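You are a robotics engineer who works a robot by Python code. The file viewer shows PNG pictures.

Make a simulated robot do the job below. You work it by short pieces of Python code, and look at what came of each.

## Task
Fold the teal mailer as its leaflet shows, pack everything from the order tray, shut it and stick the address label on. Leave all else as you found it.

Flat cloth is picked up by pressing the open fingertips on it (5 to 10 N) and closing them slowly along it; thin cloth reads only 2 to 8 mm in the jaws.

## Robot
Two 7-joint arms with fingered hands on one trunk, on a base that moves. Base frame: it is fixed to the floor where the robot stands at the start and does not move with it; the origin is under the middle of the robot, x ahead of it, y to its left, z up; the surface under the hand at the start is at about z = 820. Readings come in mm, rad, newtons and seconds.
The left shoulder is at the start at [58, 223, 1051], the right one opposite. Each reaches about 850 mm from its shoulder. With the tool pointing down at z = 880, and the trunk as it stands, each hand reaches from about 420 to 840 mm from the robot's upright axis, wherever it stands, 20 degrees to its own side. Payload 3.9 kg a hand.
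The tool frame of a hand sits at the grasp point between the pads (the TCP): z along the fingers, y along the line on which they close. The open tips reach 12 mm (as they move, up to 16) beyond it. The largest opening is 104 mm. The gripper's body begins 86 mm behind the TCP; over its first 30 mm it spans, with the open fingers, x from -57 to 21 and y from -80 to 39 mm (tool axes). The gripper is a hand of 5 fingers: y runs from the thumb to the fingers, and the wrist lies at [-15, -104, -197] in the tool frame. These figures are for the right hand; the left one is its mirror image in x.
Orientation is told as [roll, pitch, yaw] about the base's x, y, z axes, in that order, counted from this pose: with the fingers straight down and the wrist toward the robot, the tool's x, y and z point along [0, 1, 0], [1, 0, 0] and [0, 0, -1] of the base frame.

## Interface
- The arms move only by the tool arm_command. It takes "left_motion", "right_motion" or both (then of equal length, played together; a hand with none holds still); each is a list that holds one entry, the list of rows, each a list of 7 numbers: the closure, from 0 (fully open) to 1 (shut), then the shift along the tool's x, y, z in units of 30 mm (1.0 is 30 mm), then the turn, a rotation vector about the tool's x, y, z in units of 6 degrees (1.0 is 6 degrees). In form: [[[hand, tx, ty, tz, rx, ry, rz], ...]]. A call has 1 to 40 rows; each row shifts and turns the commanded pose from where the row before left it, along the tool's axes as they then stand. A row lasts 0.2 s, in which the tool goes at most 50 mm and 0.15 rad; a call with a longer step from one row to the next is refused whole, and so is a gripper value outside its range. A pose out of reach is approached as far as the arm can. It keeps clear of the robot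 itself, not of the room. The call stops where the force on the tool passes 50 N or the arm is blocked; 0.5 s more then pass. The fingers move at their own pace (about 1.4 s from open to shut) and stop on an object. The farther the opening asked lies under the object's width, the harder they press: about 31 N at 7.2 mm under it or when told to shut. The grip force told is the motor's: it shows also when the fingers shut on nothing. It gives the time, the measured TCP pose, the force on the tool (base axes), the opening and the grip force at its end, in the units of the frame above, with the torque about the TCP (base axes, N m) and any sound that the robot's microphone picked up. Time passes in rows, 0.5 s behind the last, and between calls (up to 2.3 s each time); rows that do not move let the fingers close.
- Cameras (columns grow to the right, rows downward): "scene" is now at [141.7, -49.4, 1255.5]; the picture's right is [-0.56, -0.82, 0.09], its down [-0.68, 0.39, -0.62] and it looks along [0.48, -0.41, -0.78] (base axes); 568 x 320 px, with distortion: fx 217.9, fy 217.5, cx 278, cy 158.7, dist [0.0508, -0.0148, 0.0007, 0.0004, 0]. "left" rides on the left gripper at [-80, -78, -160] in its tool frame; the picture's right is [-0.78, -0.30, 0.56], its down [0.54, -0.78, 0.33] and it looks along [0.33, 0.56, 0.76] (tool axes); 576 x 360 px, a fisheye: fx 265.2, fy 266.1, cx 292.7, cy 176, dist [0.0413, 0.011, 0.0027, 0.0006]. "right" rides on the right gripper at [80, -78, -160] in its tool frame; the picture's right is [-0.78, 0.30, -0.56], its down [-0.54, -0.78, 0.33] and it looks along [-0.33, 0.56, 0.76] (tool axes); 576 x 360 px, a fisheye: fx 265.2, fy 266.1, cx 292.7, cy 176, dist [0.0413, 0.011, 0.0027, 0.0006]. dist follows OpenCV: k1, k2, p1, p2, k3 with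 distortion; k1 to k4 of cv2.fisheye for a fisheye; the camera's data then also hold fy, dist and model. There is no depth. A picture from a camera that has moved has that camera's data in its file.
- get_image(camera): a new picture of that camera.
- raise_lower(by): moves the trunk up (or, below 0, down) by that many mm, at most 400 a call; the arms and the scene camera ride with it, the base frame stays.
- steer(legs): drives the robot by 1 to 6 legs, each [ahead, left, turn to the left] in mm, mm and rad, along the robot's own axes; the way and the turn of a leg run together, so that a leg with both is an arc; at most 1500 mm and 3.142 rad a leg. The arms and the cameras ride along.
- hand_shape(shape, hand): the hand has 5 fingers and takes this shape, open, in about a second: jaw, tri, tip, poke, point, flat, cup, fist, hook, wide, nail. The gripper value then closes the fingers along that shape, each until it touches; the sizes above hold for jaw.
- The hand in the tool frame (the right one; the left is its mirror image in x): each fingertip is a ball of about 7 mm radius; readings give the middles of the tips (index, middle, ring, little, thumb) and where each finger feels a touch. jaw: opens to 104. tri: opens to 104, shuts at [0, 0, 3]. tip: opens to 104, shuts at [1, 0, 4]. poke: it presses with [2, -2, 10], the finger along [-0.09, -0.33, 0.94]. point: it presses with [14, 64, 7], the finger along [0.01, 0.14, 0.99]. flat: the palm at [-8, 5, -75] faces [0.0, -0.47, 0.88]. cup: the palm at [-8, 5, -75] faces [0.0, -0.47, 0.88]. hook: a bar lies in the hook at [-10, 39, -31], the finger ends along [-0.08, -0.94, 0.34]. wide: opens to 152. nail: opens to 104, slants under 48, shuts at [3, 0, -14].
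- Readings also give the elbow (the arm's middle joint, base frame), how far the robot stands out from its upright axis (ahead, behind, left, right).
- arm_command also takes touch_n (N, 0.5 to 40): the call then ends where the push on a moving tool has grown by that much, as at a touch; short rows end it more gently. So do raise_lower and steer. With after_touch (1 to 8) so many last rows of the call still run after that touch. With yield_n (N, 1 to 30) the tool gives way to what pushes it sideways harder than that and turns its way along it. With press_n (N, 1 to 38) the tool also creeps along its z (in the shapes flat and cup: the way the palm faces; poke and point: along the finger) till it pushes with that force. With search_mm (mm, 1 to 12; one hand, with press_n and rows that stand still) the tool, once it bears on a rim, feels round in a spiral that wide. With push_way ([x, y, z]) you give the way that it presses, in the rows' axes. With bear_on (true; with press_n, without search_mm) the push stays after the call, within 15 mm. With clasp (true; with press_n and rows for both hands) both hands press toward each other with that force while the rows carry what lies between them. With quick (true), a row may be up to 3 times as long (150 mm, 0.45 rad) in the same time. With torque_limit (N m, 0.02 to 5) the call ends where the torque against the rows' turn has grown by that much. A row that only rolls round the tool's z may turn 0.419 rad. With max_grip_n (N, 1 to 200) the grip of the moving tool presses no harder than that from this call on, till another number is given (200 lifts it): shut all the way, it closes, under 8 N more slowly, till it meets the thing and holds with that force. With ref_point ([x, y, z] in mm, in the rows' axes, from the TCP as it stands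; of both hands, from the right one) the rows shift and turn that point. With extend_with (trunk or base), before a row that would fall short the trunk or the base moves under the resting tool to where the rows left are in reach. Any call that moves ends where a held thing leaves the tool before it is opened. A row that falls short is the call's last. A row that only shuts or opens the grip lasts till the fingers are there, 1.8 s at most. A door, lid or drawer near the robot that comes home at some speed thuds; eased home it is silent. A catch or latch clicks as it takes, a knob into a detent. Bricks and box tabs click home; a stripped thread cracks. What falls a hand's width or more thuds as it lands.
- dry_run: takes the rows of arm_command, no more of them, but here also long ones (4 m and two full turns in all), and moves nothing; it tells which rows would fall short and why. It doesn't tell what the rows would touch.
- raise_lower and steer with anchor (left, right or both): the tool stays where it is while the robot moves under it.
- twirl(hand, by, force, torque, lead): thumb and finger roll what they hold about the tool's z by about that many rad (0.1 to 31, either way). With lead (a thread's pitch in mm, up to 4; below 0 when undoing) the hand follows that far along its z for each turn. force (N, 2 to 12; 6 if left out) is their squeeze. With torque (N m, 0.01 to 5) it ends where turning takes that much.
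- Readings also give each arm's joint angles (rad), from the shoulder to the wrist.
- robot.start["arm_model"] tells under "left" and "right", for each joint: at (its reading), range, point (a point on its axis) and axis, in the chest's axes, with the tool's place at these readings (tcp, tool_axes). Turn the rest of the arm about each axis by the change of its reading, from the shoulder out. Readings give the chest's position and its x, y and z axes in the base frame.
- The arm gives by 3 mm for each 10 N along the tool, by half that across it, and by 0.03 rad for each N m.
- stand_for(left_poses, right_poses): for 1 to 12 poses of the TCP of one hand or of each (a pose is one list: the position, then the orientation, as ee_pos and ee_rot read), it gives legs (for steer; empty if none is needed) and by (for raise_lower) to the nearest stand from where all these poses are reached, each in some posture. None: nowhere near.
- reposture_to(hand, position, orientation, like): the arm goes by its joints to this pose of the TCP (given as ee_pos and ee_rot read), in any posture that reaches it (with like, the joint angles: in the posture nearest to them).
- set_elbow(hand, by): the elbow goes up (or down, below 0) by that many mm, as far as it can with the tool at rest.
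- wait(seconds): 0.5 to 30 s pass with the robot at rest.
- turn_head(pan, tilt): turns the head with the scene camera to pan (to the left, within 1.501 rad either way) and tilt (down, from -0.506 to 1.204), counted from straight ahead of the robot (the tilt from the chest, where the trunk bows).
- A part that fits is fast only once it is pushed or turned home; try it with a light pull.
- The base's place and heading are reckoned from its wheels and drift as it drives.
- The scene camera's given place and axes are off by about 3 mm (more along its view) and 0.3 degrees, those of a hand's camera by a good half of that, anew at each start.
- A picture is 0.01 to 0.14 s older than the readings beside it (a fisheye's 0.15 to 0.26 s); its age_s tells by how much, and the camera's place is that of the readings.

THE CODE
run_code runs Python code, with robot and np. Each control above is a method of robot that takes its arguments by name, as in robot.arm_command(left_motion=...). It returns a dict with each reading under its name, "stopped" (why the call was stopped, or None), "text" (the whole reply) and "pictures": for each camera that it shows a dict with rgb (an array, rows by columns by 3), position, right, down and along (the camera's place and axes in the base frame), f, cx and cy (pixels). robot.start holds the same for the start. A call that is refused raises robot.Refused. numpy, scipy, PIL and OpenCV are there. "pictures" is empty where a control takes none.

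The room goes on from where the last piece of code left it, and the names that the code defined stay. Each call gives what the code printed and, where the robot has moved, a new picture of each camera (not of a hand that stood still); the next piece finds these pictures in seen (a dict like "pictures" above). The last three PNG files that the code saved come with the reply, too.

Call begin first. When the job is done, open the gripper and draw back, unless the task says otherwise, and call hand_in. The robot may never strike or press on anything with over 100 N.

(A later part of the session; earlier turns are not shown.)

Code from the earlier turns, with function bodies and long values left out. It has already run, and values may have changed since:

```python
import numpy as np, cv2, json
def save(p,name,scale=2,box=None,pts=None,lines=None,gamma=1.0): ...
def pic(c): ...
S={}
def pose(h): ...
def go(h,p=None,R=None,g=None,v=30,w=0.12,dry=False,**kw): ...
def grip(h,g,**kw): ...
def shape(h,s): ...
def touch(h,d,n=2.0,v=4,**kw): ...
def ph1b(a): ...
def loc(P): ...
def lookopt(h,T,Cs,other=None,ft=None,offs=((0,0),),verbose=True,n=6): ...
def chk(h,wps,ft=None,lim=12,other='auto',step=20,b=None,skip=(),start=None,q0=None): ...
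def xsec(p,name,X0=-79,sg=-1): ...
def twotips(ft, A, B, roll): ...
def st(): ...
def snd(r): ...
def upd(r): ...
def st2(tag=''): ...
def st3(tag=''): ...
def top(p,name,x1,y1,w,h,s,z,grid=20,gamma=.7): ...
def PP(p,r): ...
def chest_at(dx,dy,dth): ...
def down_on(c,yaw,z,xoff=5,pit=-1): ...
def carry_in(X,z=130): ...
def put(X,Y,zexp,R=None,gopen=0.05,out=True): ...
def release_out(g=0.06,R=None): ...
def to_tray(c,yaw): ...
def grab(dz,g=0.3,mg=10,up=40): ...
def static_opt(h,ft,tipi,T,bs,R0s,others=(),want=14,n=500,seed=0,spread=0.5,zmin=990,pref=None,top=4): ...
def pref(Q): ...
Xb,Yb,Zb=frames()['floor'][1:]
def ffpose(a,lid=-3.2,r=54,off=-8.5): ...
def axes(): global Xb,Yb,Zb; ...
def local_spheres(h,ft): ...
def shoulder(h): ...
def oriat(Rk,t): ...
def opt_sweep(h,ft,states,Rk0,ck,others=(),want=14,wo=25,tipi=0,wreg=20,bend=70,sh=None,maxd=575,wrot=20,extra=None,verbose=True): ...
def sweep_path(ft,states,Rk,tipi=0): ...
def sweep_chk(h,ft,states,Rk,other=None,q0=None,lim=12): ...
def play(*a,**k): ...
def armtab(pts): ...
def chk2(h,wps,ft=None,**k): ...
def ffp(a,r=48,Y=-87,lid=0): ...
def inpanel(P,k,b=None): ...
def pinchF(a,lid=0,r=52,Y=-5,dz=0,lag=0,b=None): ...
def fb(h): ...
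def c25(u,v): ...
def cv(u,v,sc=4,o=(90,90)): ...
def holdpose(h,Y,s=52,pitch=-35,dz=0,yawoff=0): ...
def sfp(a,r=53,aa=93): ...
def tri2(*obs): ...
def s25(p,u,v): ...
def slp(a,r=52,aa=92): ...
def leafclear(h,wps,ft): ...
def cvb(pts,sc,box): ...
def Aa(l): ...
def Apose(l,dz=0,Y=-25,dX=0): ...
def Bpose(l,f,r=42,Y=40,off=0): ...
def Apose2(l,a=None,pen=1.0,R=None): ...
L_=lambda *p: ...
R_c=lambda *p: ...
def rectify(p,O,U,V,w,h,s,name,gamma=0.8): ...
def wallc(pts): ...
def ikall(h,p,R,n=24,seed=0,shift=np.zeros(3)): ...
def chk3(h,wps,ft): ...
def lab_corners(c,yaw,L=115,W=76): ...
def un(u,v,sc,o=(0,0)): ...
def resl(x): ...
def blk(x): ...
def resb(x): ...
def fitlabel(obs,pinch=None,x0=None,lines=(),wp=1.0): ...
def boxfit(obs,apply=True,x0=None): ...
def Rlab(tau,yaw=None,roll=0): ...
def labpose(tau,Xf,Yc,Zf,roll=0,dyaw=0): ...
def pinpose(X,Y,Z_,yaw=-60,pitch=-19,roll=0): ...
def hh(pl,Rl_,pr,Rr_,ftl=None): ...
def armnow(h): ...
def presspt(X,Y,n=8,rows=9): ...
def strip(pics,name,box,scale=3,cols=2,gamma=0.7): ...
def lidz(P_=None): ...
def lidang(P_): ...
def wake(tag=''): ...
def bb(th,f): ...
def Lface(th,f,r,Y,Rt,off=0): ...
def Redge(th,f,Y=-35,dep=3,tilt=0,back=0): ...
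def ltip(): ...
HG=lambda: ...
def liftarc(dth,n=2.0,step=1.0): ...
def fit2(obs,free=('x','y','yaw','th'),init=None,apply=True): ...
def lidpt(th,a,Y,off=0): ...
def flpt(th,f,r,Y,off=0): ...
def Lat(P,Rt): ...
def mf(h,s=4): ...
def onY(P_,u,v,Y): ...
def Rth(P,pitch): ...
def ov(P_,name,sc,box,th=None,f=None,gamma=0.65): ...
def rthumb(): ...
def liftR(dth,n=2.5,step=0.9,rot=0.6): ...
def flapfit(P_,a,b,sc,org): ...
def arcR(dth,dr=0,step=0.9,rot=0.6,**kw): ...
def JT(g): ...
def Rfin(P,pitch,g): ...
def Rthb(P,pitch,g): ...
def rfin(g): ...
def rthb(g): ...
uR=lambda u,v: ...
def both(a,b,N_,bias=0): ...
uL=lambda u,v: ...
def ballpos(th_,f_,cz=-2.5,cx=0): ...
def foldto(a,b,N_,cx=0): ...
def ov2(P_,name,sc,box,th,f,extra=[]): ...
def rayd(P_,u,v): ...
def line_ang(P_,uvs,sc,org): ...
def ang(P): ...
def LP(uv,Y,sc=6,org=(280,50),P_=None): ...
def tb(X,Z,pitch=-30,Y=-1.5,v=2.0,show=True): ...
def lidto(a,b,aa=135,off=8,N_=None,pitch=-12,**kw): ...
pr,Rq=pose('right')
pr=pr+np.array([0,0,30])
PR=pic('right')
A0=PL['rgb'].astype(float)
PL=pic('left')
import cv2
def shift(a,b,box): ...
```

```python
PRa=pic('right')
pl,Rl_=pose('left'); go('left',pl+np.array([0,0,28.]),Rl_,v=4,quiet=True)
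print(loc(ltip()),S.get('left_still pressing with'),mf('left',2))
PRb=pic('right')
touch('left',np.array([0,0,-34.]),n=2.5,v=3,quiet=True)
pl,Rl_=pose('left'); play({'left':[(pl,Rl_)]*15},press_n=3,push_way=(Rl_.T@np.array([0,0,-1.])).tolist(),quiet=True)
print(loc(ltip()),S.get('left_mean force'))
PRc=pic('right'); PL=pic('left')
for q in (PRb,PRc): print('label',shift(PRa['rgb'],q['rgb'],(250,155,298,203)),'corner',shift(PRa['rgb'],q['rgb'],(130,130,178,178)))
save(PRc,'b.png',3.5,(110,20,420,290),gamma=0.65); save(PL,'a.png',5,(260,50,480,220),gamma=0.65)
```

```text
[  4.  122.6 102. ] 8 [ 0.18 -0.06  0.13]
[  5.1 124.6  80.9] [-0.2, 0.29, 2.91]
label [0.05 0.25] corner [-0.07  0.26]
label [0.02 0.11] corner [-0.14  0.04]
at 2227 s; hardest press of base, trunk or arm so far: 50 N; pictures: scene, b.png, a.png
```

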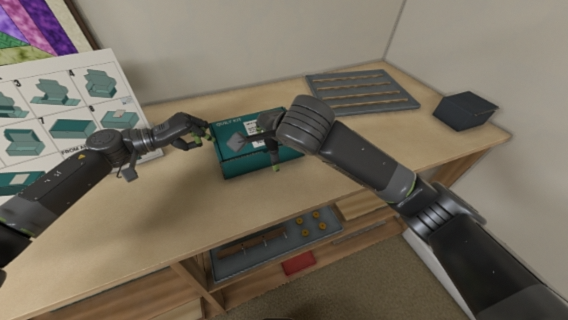

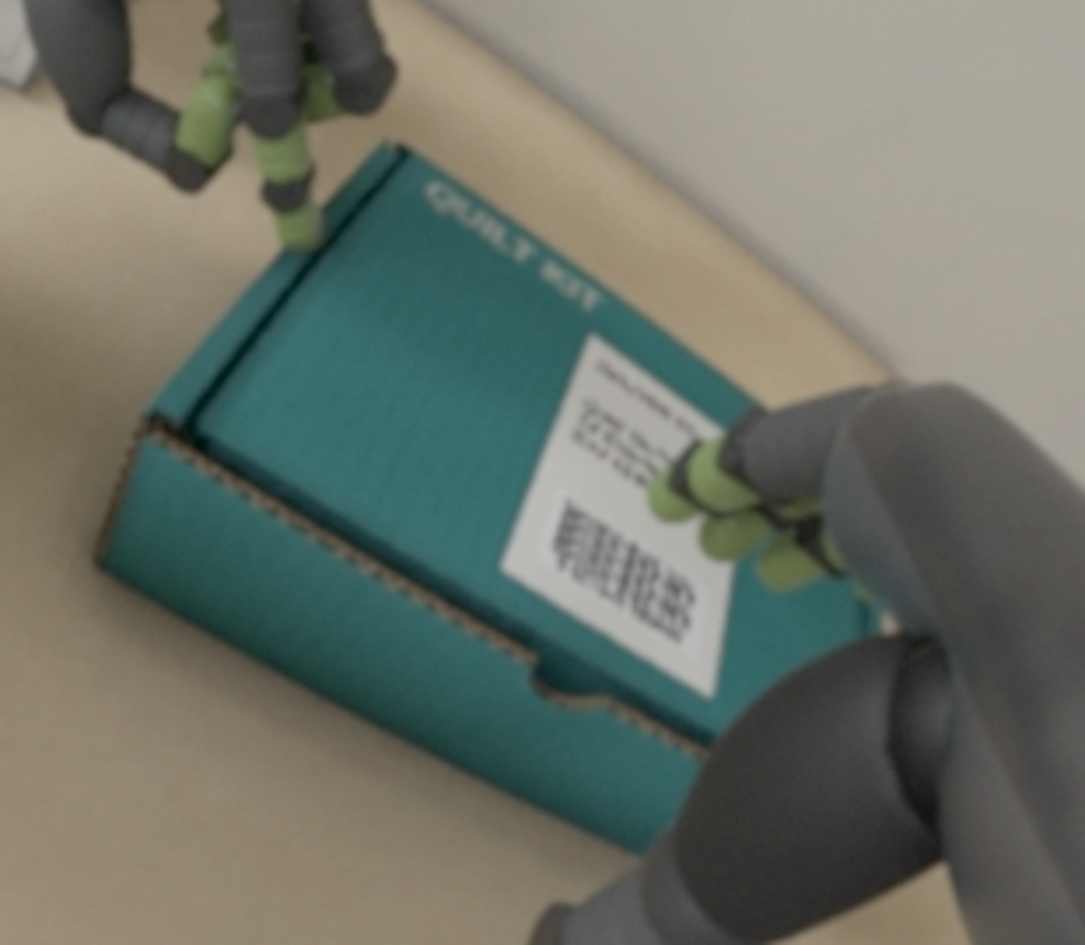

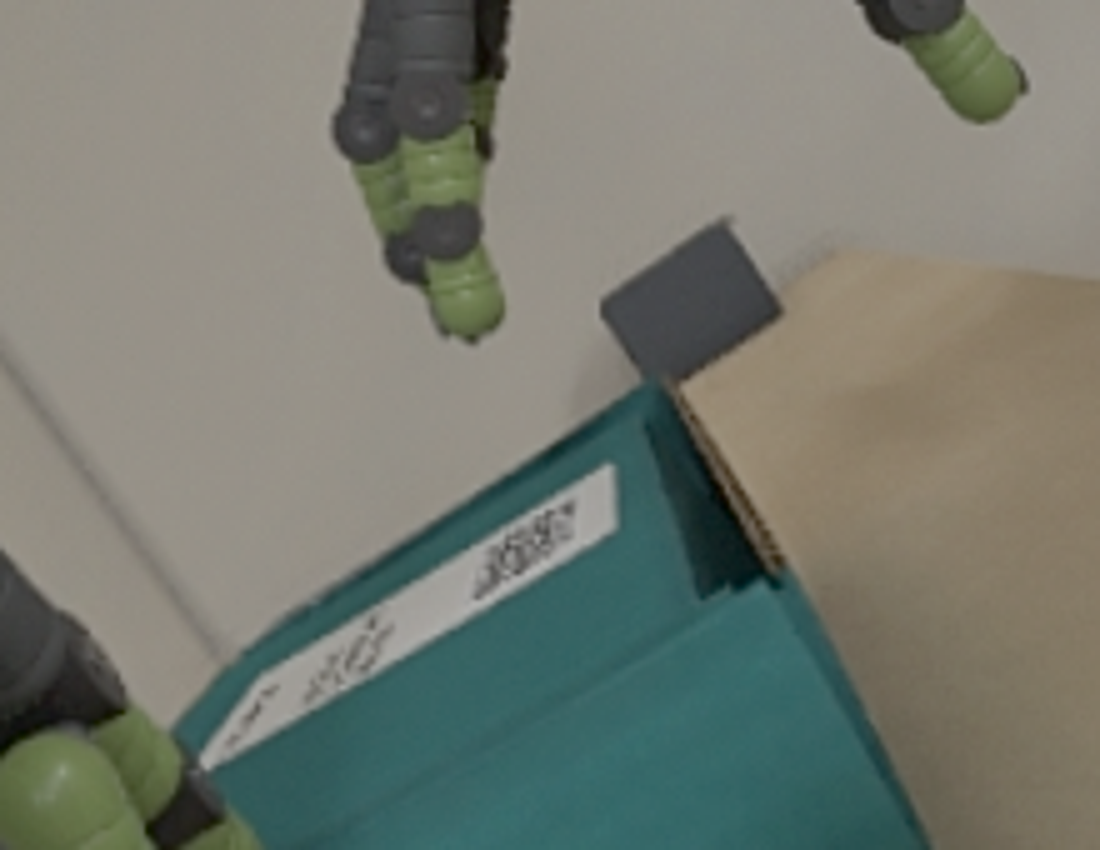

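```python
pl,Rl_=pose('left'); go('left',pl+np.array([0,0,45.]),Rl_,v=6,quiet=True)
pr,Rq=pose('right'); tgt=pr+np.array([0,0,50.])-70*Xb-150*Yb
print(go('right',tgt,Rq,g=0.0,v=20,dry=True))
for X_,Y_ in [(-1,-17),(-48,-45),(45,-45)]:
    p_,Rt=pinpose(X_,Y_,76,-102,-28); print(hh(p_,Rt,tgt,Rq))
```

```text
every row is in reach
right fingertips at the last pose, as now bent (base frame): [[456.0, -166.0, 998.0], [450.0, -182.0, 997.0], [444.0, -197.0, 1000.0], [431.0, -208.0, 1019.0], [349.0, -125.0, 974.0]]
{'stopped': None, 'text': 'every row is in reach\nright fingertips at the last pose, as now bent (base frame): [[456.0, -166.0, 998.0], [450.0, -182.0, 997.0], [444.0, -197.0, 1000.0], [431.0, -208.0, 1019.0], [349.0, -125.0, 974.0]]', 'every row is in reach': '', 'right fingertips at the last pose, as now bent (base frame)': [[456.0, -166.0, 998.0], [450.0, -182.0, 997.0], [444.0, -197.0, 1000.0], [431.0, -208.0, 1019.0], [349.0, -125.0, 974.0]], 'pictures': {}}
(160, 'knuckle', 'tip0')
(110, 'knuckle', 'tip0')
(176, 'knuckle', 'tip0')
at 2229 s; hardest press of base, trunk or arm so far: 50 N; pictures: scene, left
```

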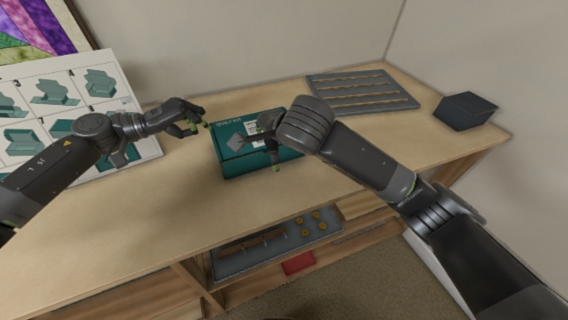

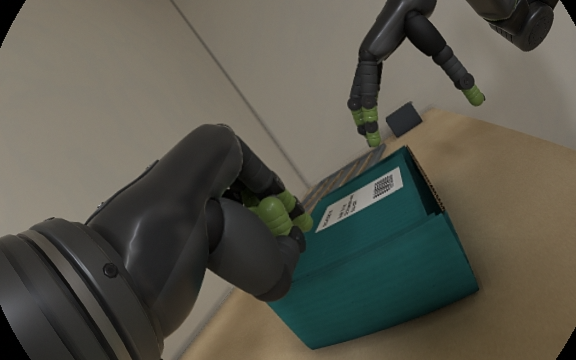

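```python
go('right',tgt,Rq,g=0.0,v=20,quiet=True); print(armnow('right')[0],S['stopped'])
p_,Rt=pinpose(-1,-17,76+45,-102,-28); go('left',p_,Rt,v=16,w=0.06,quiet=True); print(loc(ltip()),armnow('left')[0],S['stopped'])
for X_,Y_ in [(-1,-17),(42,-44),(42,10),(-44,10),(-44,-44)]:
    presspt(X_,Y_,n=6,rows=8)
pl,Rl_=pose('left'); go('left',pl+np.array([0,0,40.]),Rl_,v=8,quiet=True)
PR=pic('right'); save(PR,'b.png',2,None,gamma=0.7)
PL=pic('left'); save(PL,'a.png',2,None,gamma=0.7)
```

```text
236 None
[ -1.3 -18.5 128.2] 184 None
(-1, -17) touch at [  0.2 -17.6  80.4] pressed [ -0.5 -17.2  76.5] F [-0.5, 0.5, 6.2] [-0.45, 0.06, 4.78] [[-3.5, -1.6, 7.8], None, None, None, None] None
(42, -44) touch at [ 42.  -42.   80.2] pressed [ 44.6 -45.8  80.8] F [0.1, -1.3, 5.4] [0.07, 0.96, 4.97] [[-1.0, -0.1, 7.8], None, None, None, None] None
(42, 10) touch at [42.8 11.3 79.3] pressed [43.7  8.5 80.8] F [1.4, -0.5, 5.9] [0.31, 0.3, 5.2] [[-3.3, 1.2, 9.2], None, None, None, None] None
(-44, 10) touch at [-42.9  10.7  77.2] pressed [-43.7  10.7  77.7] F [0.1, 1.2, 6.3] [-0.21, 1.31, 5.03] [[-2.6, 2.3, 9.5], None, None, None, None] None
(-44, -44) touch at [-42.7 -43.9  78.5] pressed [-43.5 -46.6  76.8] F [-0.1, 0.0, 5.6] [0.3, 0.86, 4.97] [[-4.2, 2.7, 9.8], None, None, None, None] None
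at 2269 s; hardest press of base, trunk or arm so far: 50 N; pictures: scene, right, left, b.png, a.png
```

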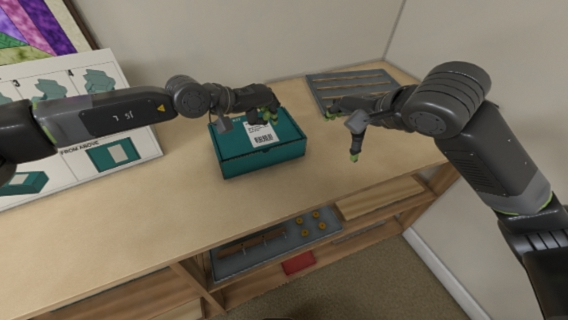

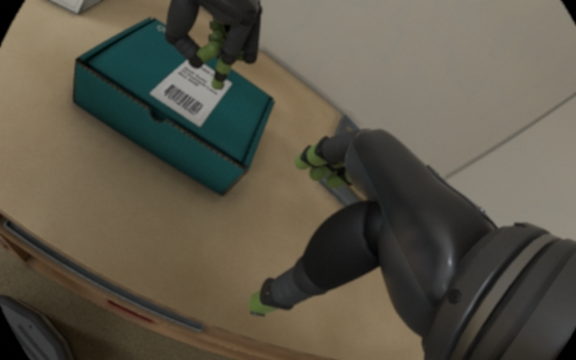

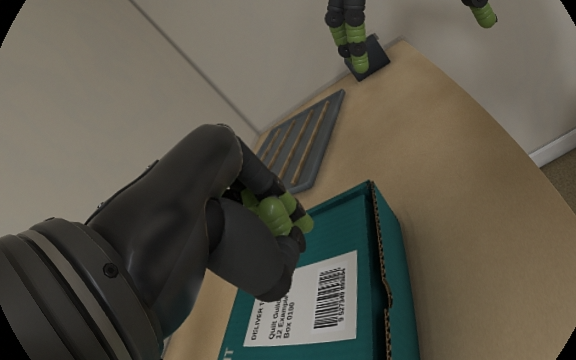

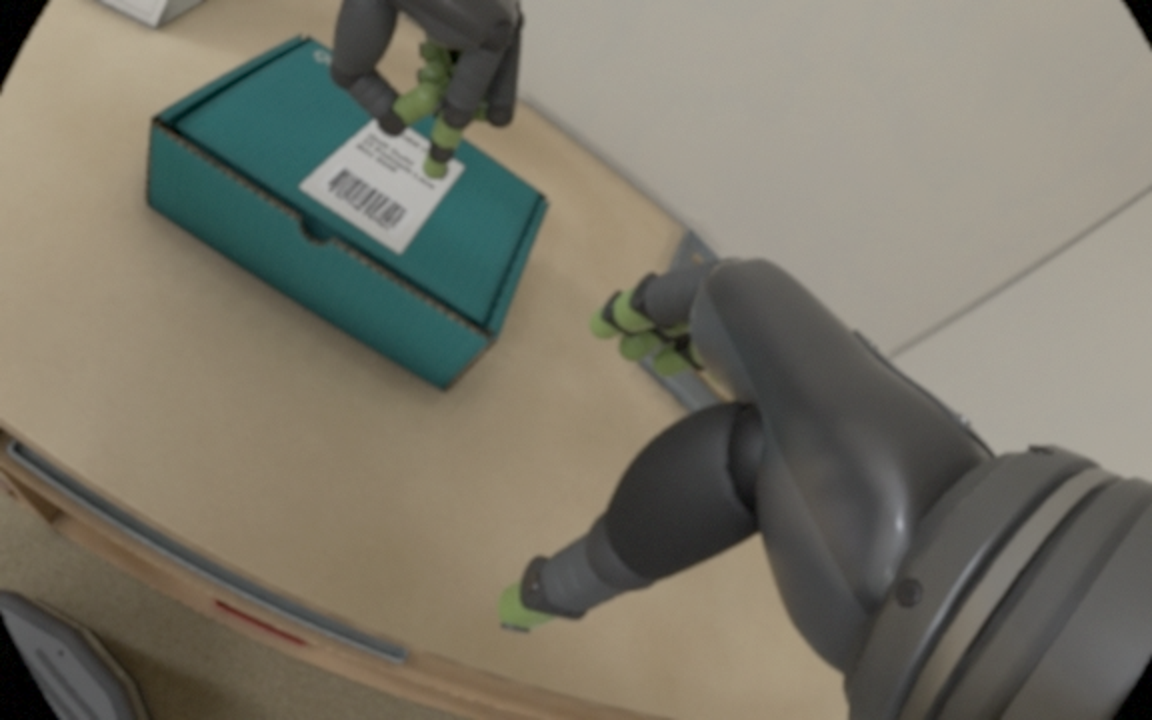

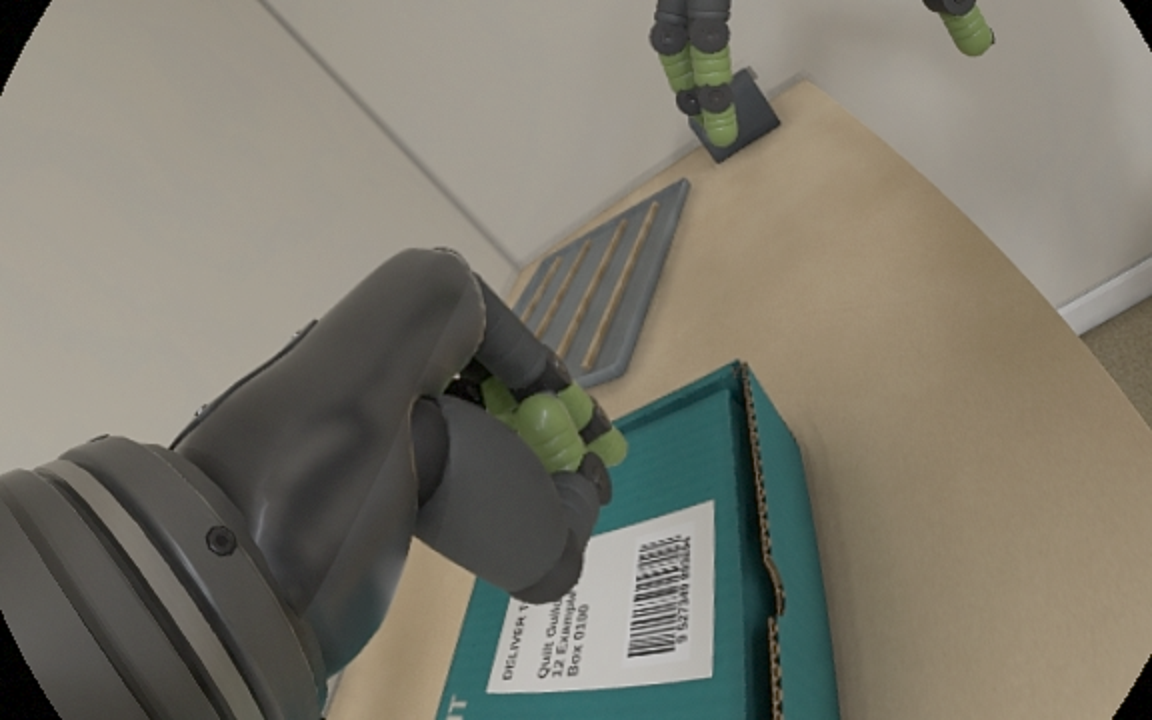

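```python
PRa=pic('right')
p_,Rt=pinpose(10,123,76+45,-102,-28); go('left',p_,Rt,v=16,quiet=True)
p_,Rt=pinpose(10,123,76+18,-102,-28); go('left',p_,Rt,v=8,quiet=True)
touch('left',np.array([0,0,-26.]),n=2.5,v=3,quiet=True)
pl,Rl_=pose('left'); play({'left':[(pl,Rl_)]*20},press_n=3,push_way=(Rl_.T@np.array([0,0,-1.])).tolist(),quiet=True)
print(loc(ltip()),S.get('left_mean force'),armnow('left')[0])
PRc=pic('right')
print('label',shift(PRa['rgb'],PRc['rgb'],(155,84,203,132)),'corner',shift(PRa['rgb'],PRc['rgb'],(205,150,253,198)))
save(PRc,'b.png',4.5,(60,0,300,210),gamma=0.65)
pl,Rl_=pose('left'); go('left',pl+np.array([0,0,70.]),Rl_,v=8,quiet=True); print(loc(ltip()))
```

```text
[  9.4 123.5  81.2] [0.15, -0.27, 2.8] 137
label [0.23 0.01] corner [0.4  0.47]
[  9.6 122.7 151. ]
at 2281 s; hardest press of base, trunk or arm so far: 50 N; pictures: scene, left, b.png
```

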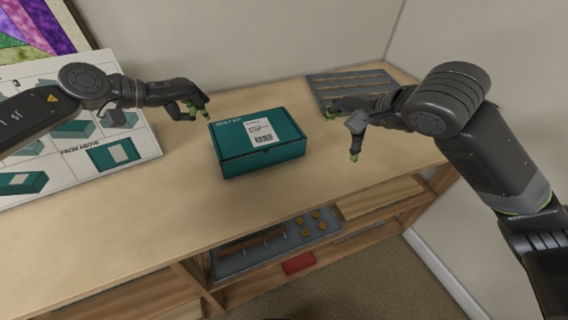

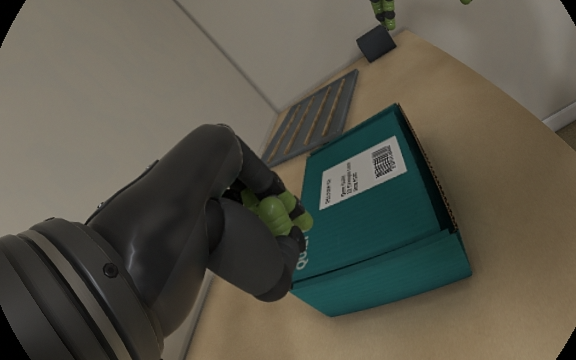

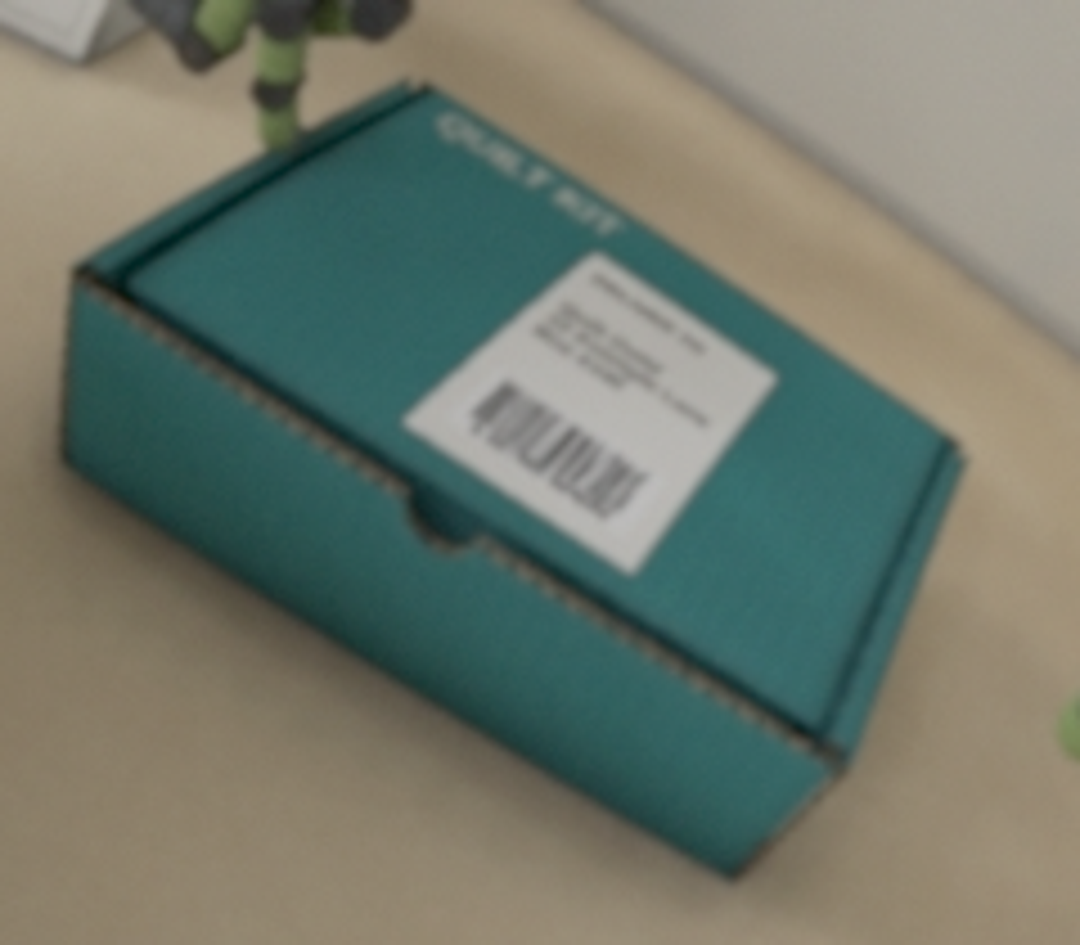

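```python
pl,Rl_=pose('left'); t1=pl+np.array([0,0,60.])-110*Xb
r=go('left',t1,Rl_,v=16,dry=True)
if r['text'].startswith('every row is in reach'):
    go('left',t1,Rl_,v=16,quiet=True); print(loc(ltip()),armnow('left')[0],S['stopped'])
    shape('left','jaw'); grip('left',0.0)
    print(S['left_width'],S['right_width'],S['left_shape'],S['right_shape'],S.get('left_touch'),S.get('right_touch'))
upd(robot.wait(seconds=5))
PS=pic('scene'); save(PS,'c.png',2.2,None,gamma=0.8)
save(PS,'a.png',6,(190,50,440,200),gamma=0.75)
save(robot.start['pictures']['scene'],'b.png',2,None,gamma=0.8)
```

```text
every row is in reach
left fingertips at the last pose, as now bent (base frame): [[586.0, 69.0, 1033.0], [603.0, 94.0, 1075.0], [620.0, 97.0, 1080.0], [632.0, 98.0, 1086.0], [587.0, 94.0, 1070.0]]
[-100.4  123.3  209.9] 239 None
  | left_mean force: [-0.24, -0.28, 0.09]
  | right_mean force: [-0.35, -0.37, -0.48]
  | left joints allow a turn about the tool's z of: [5.934, 0.0]
  | hardest press of base, trunk or arm so far: 50 N
  | stops so far: 1
left [588.3, 71.2, 1034.2] rpy [-0.1, -28.0, -102.3] F [-1.0, -1.2, 0.6] w 102.9 g 0.0
102.9 101.1 jaw jaw None None
at 2290 s; hardest press of base, trunk or arm so far: 50 N; pictures: scene, left, c.png, a.png, b.png
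```

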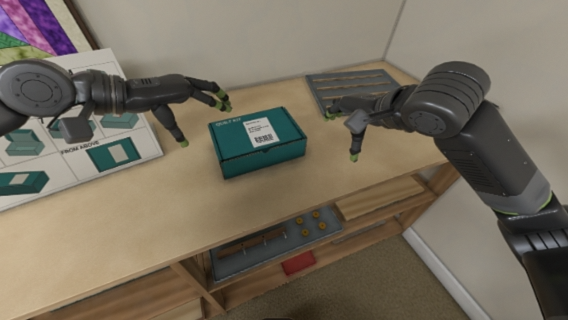

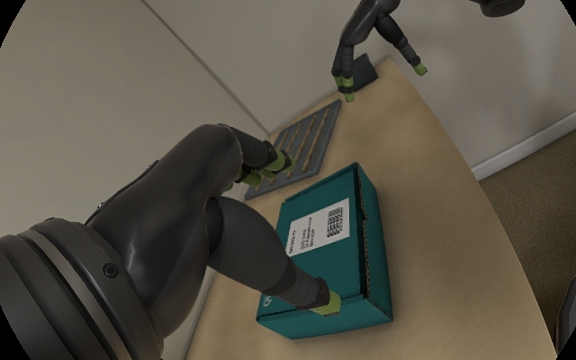

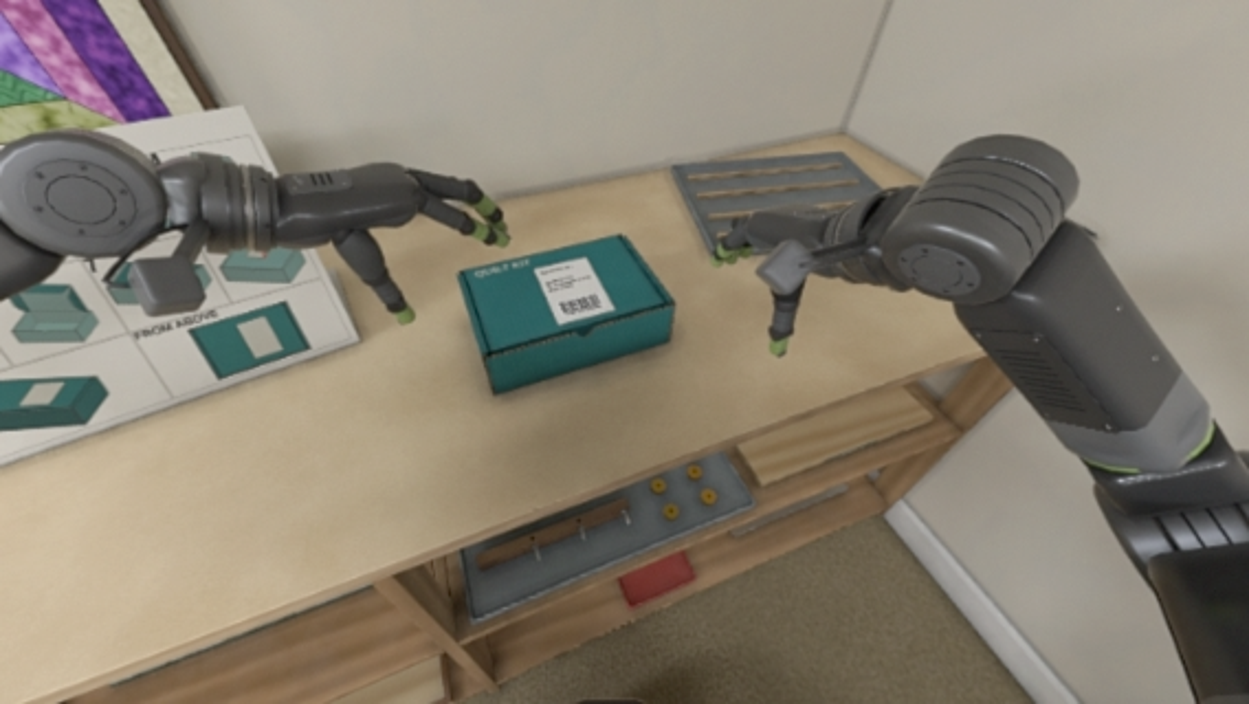

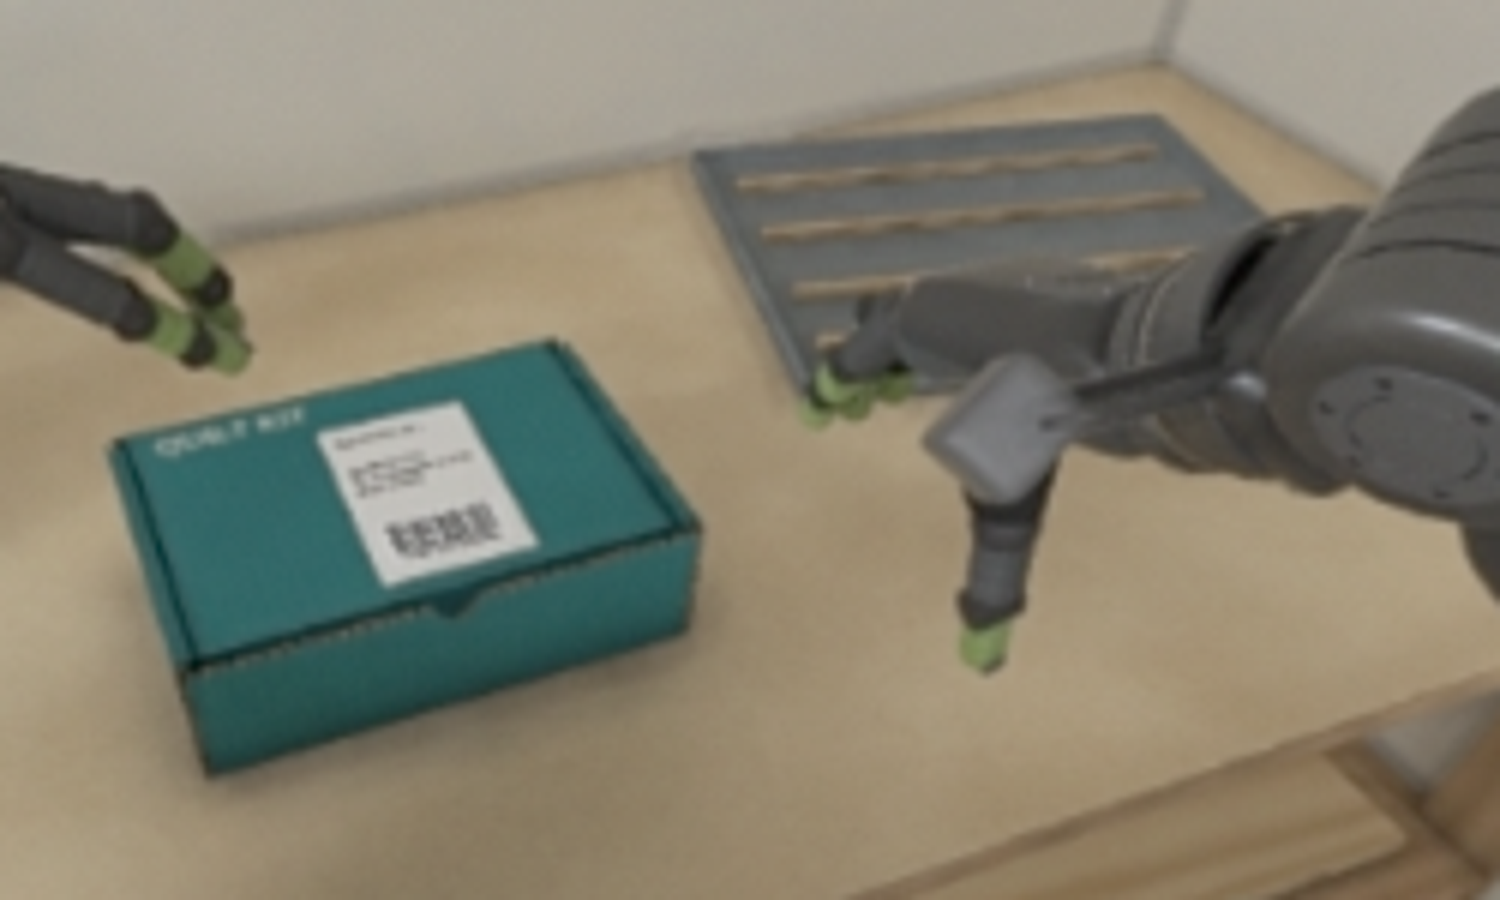

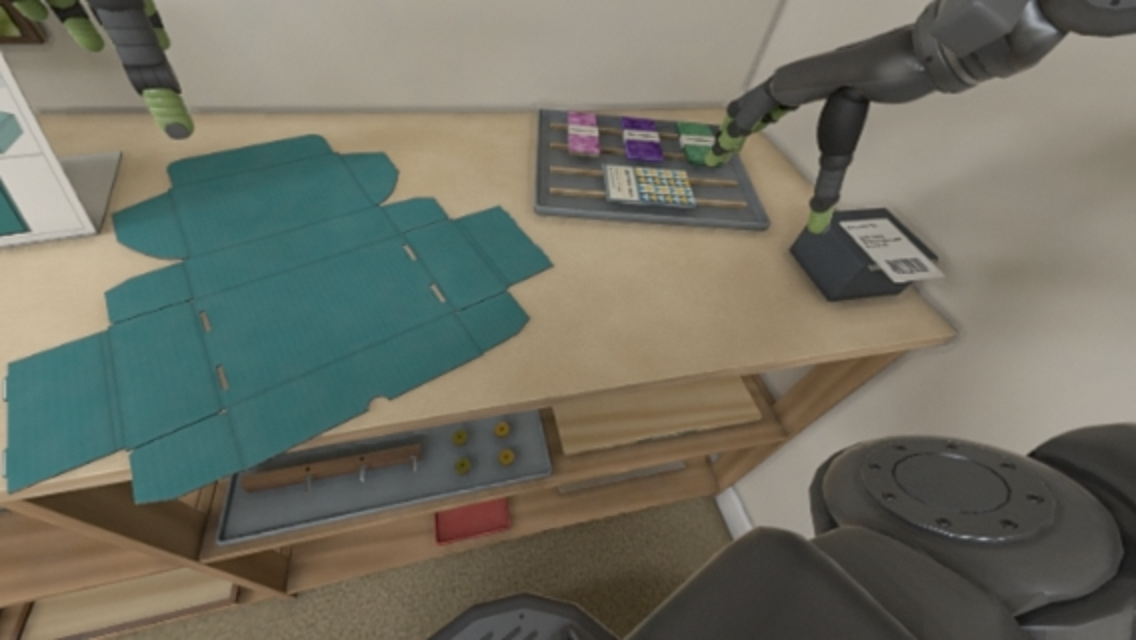

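Request:
hand_in()

```text
Handed in.
```

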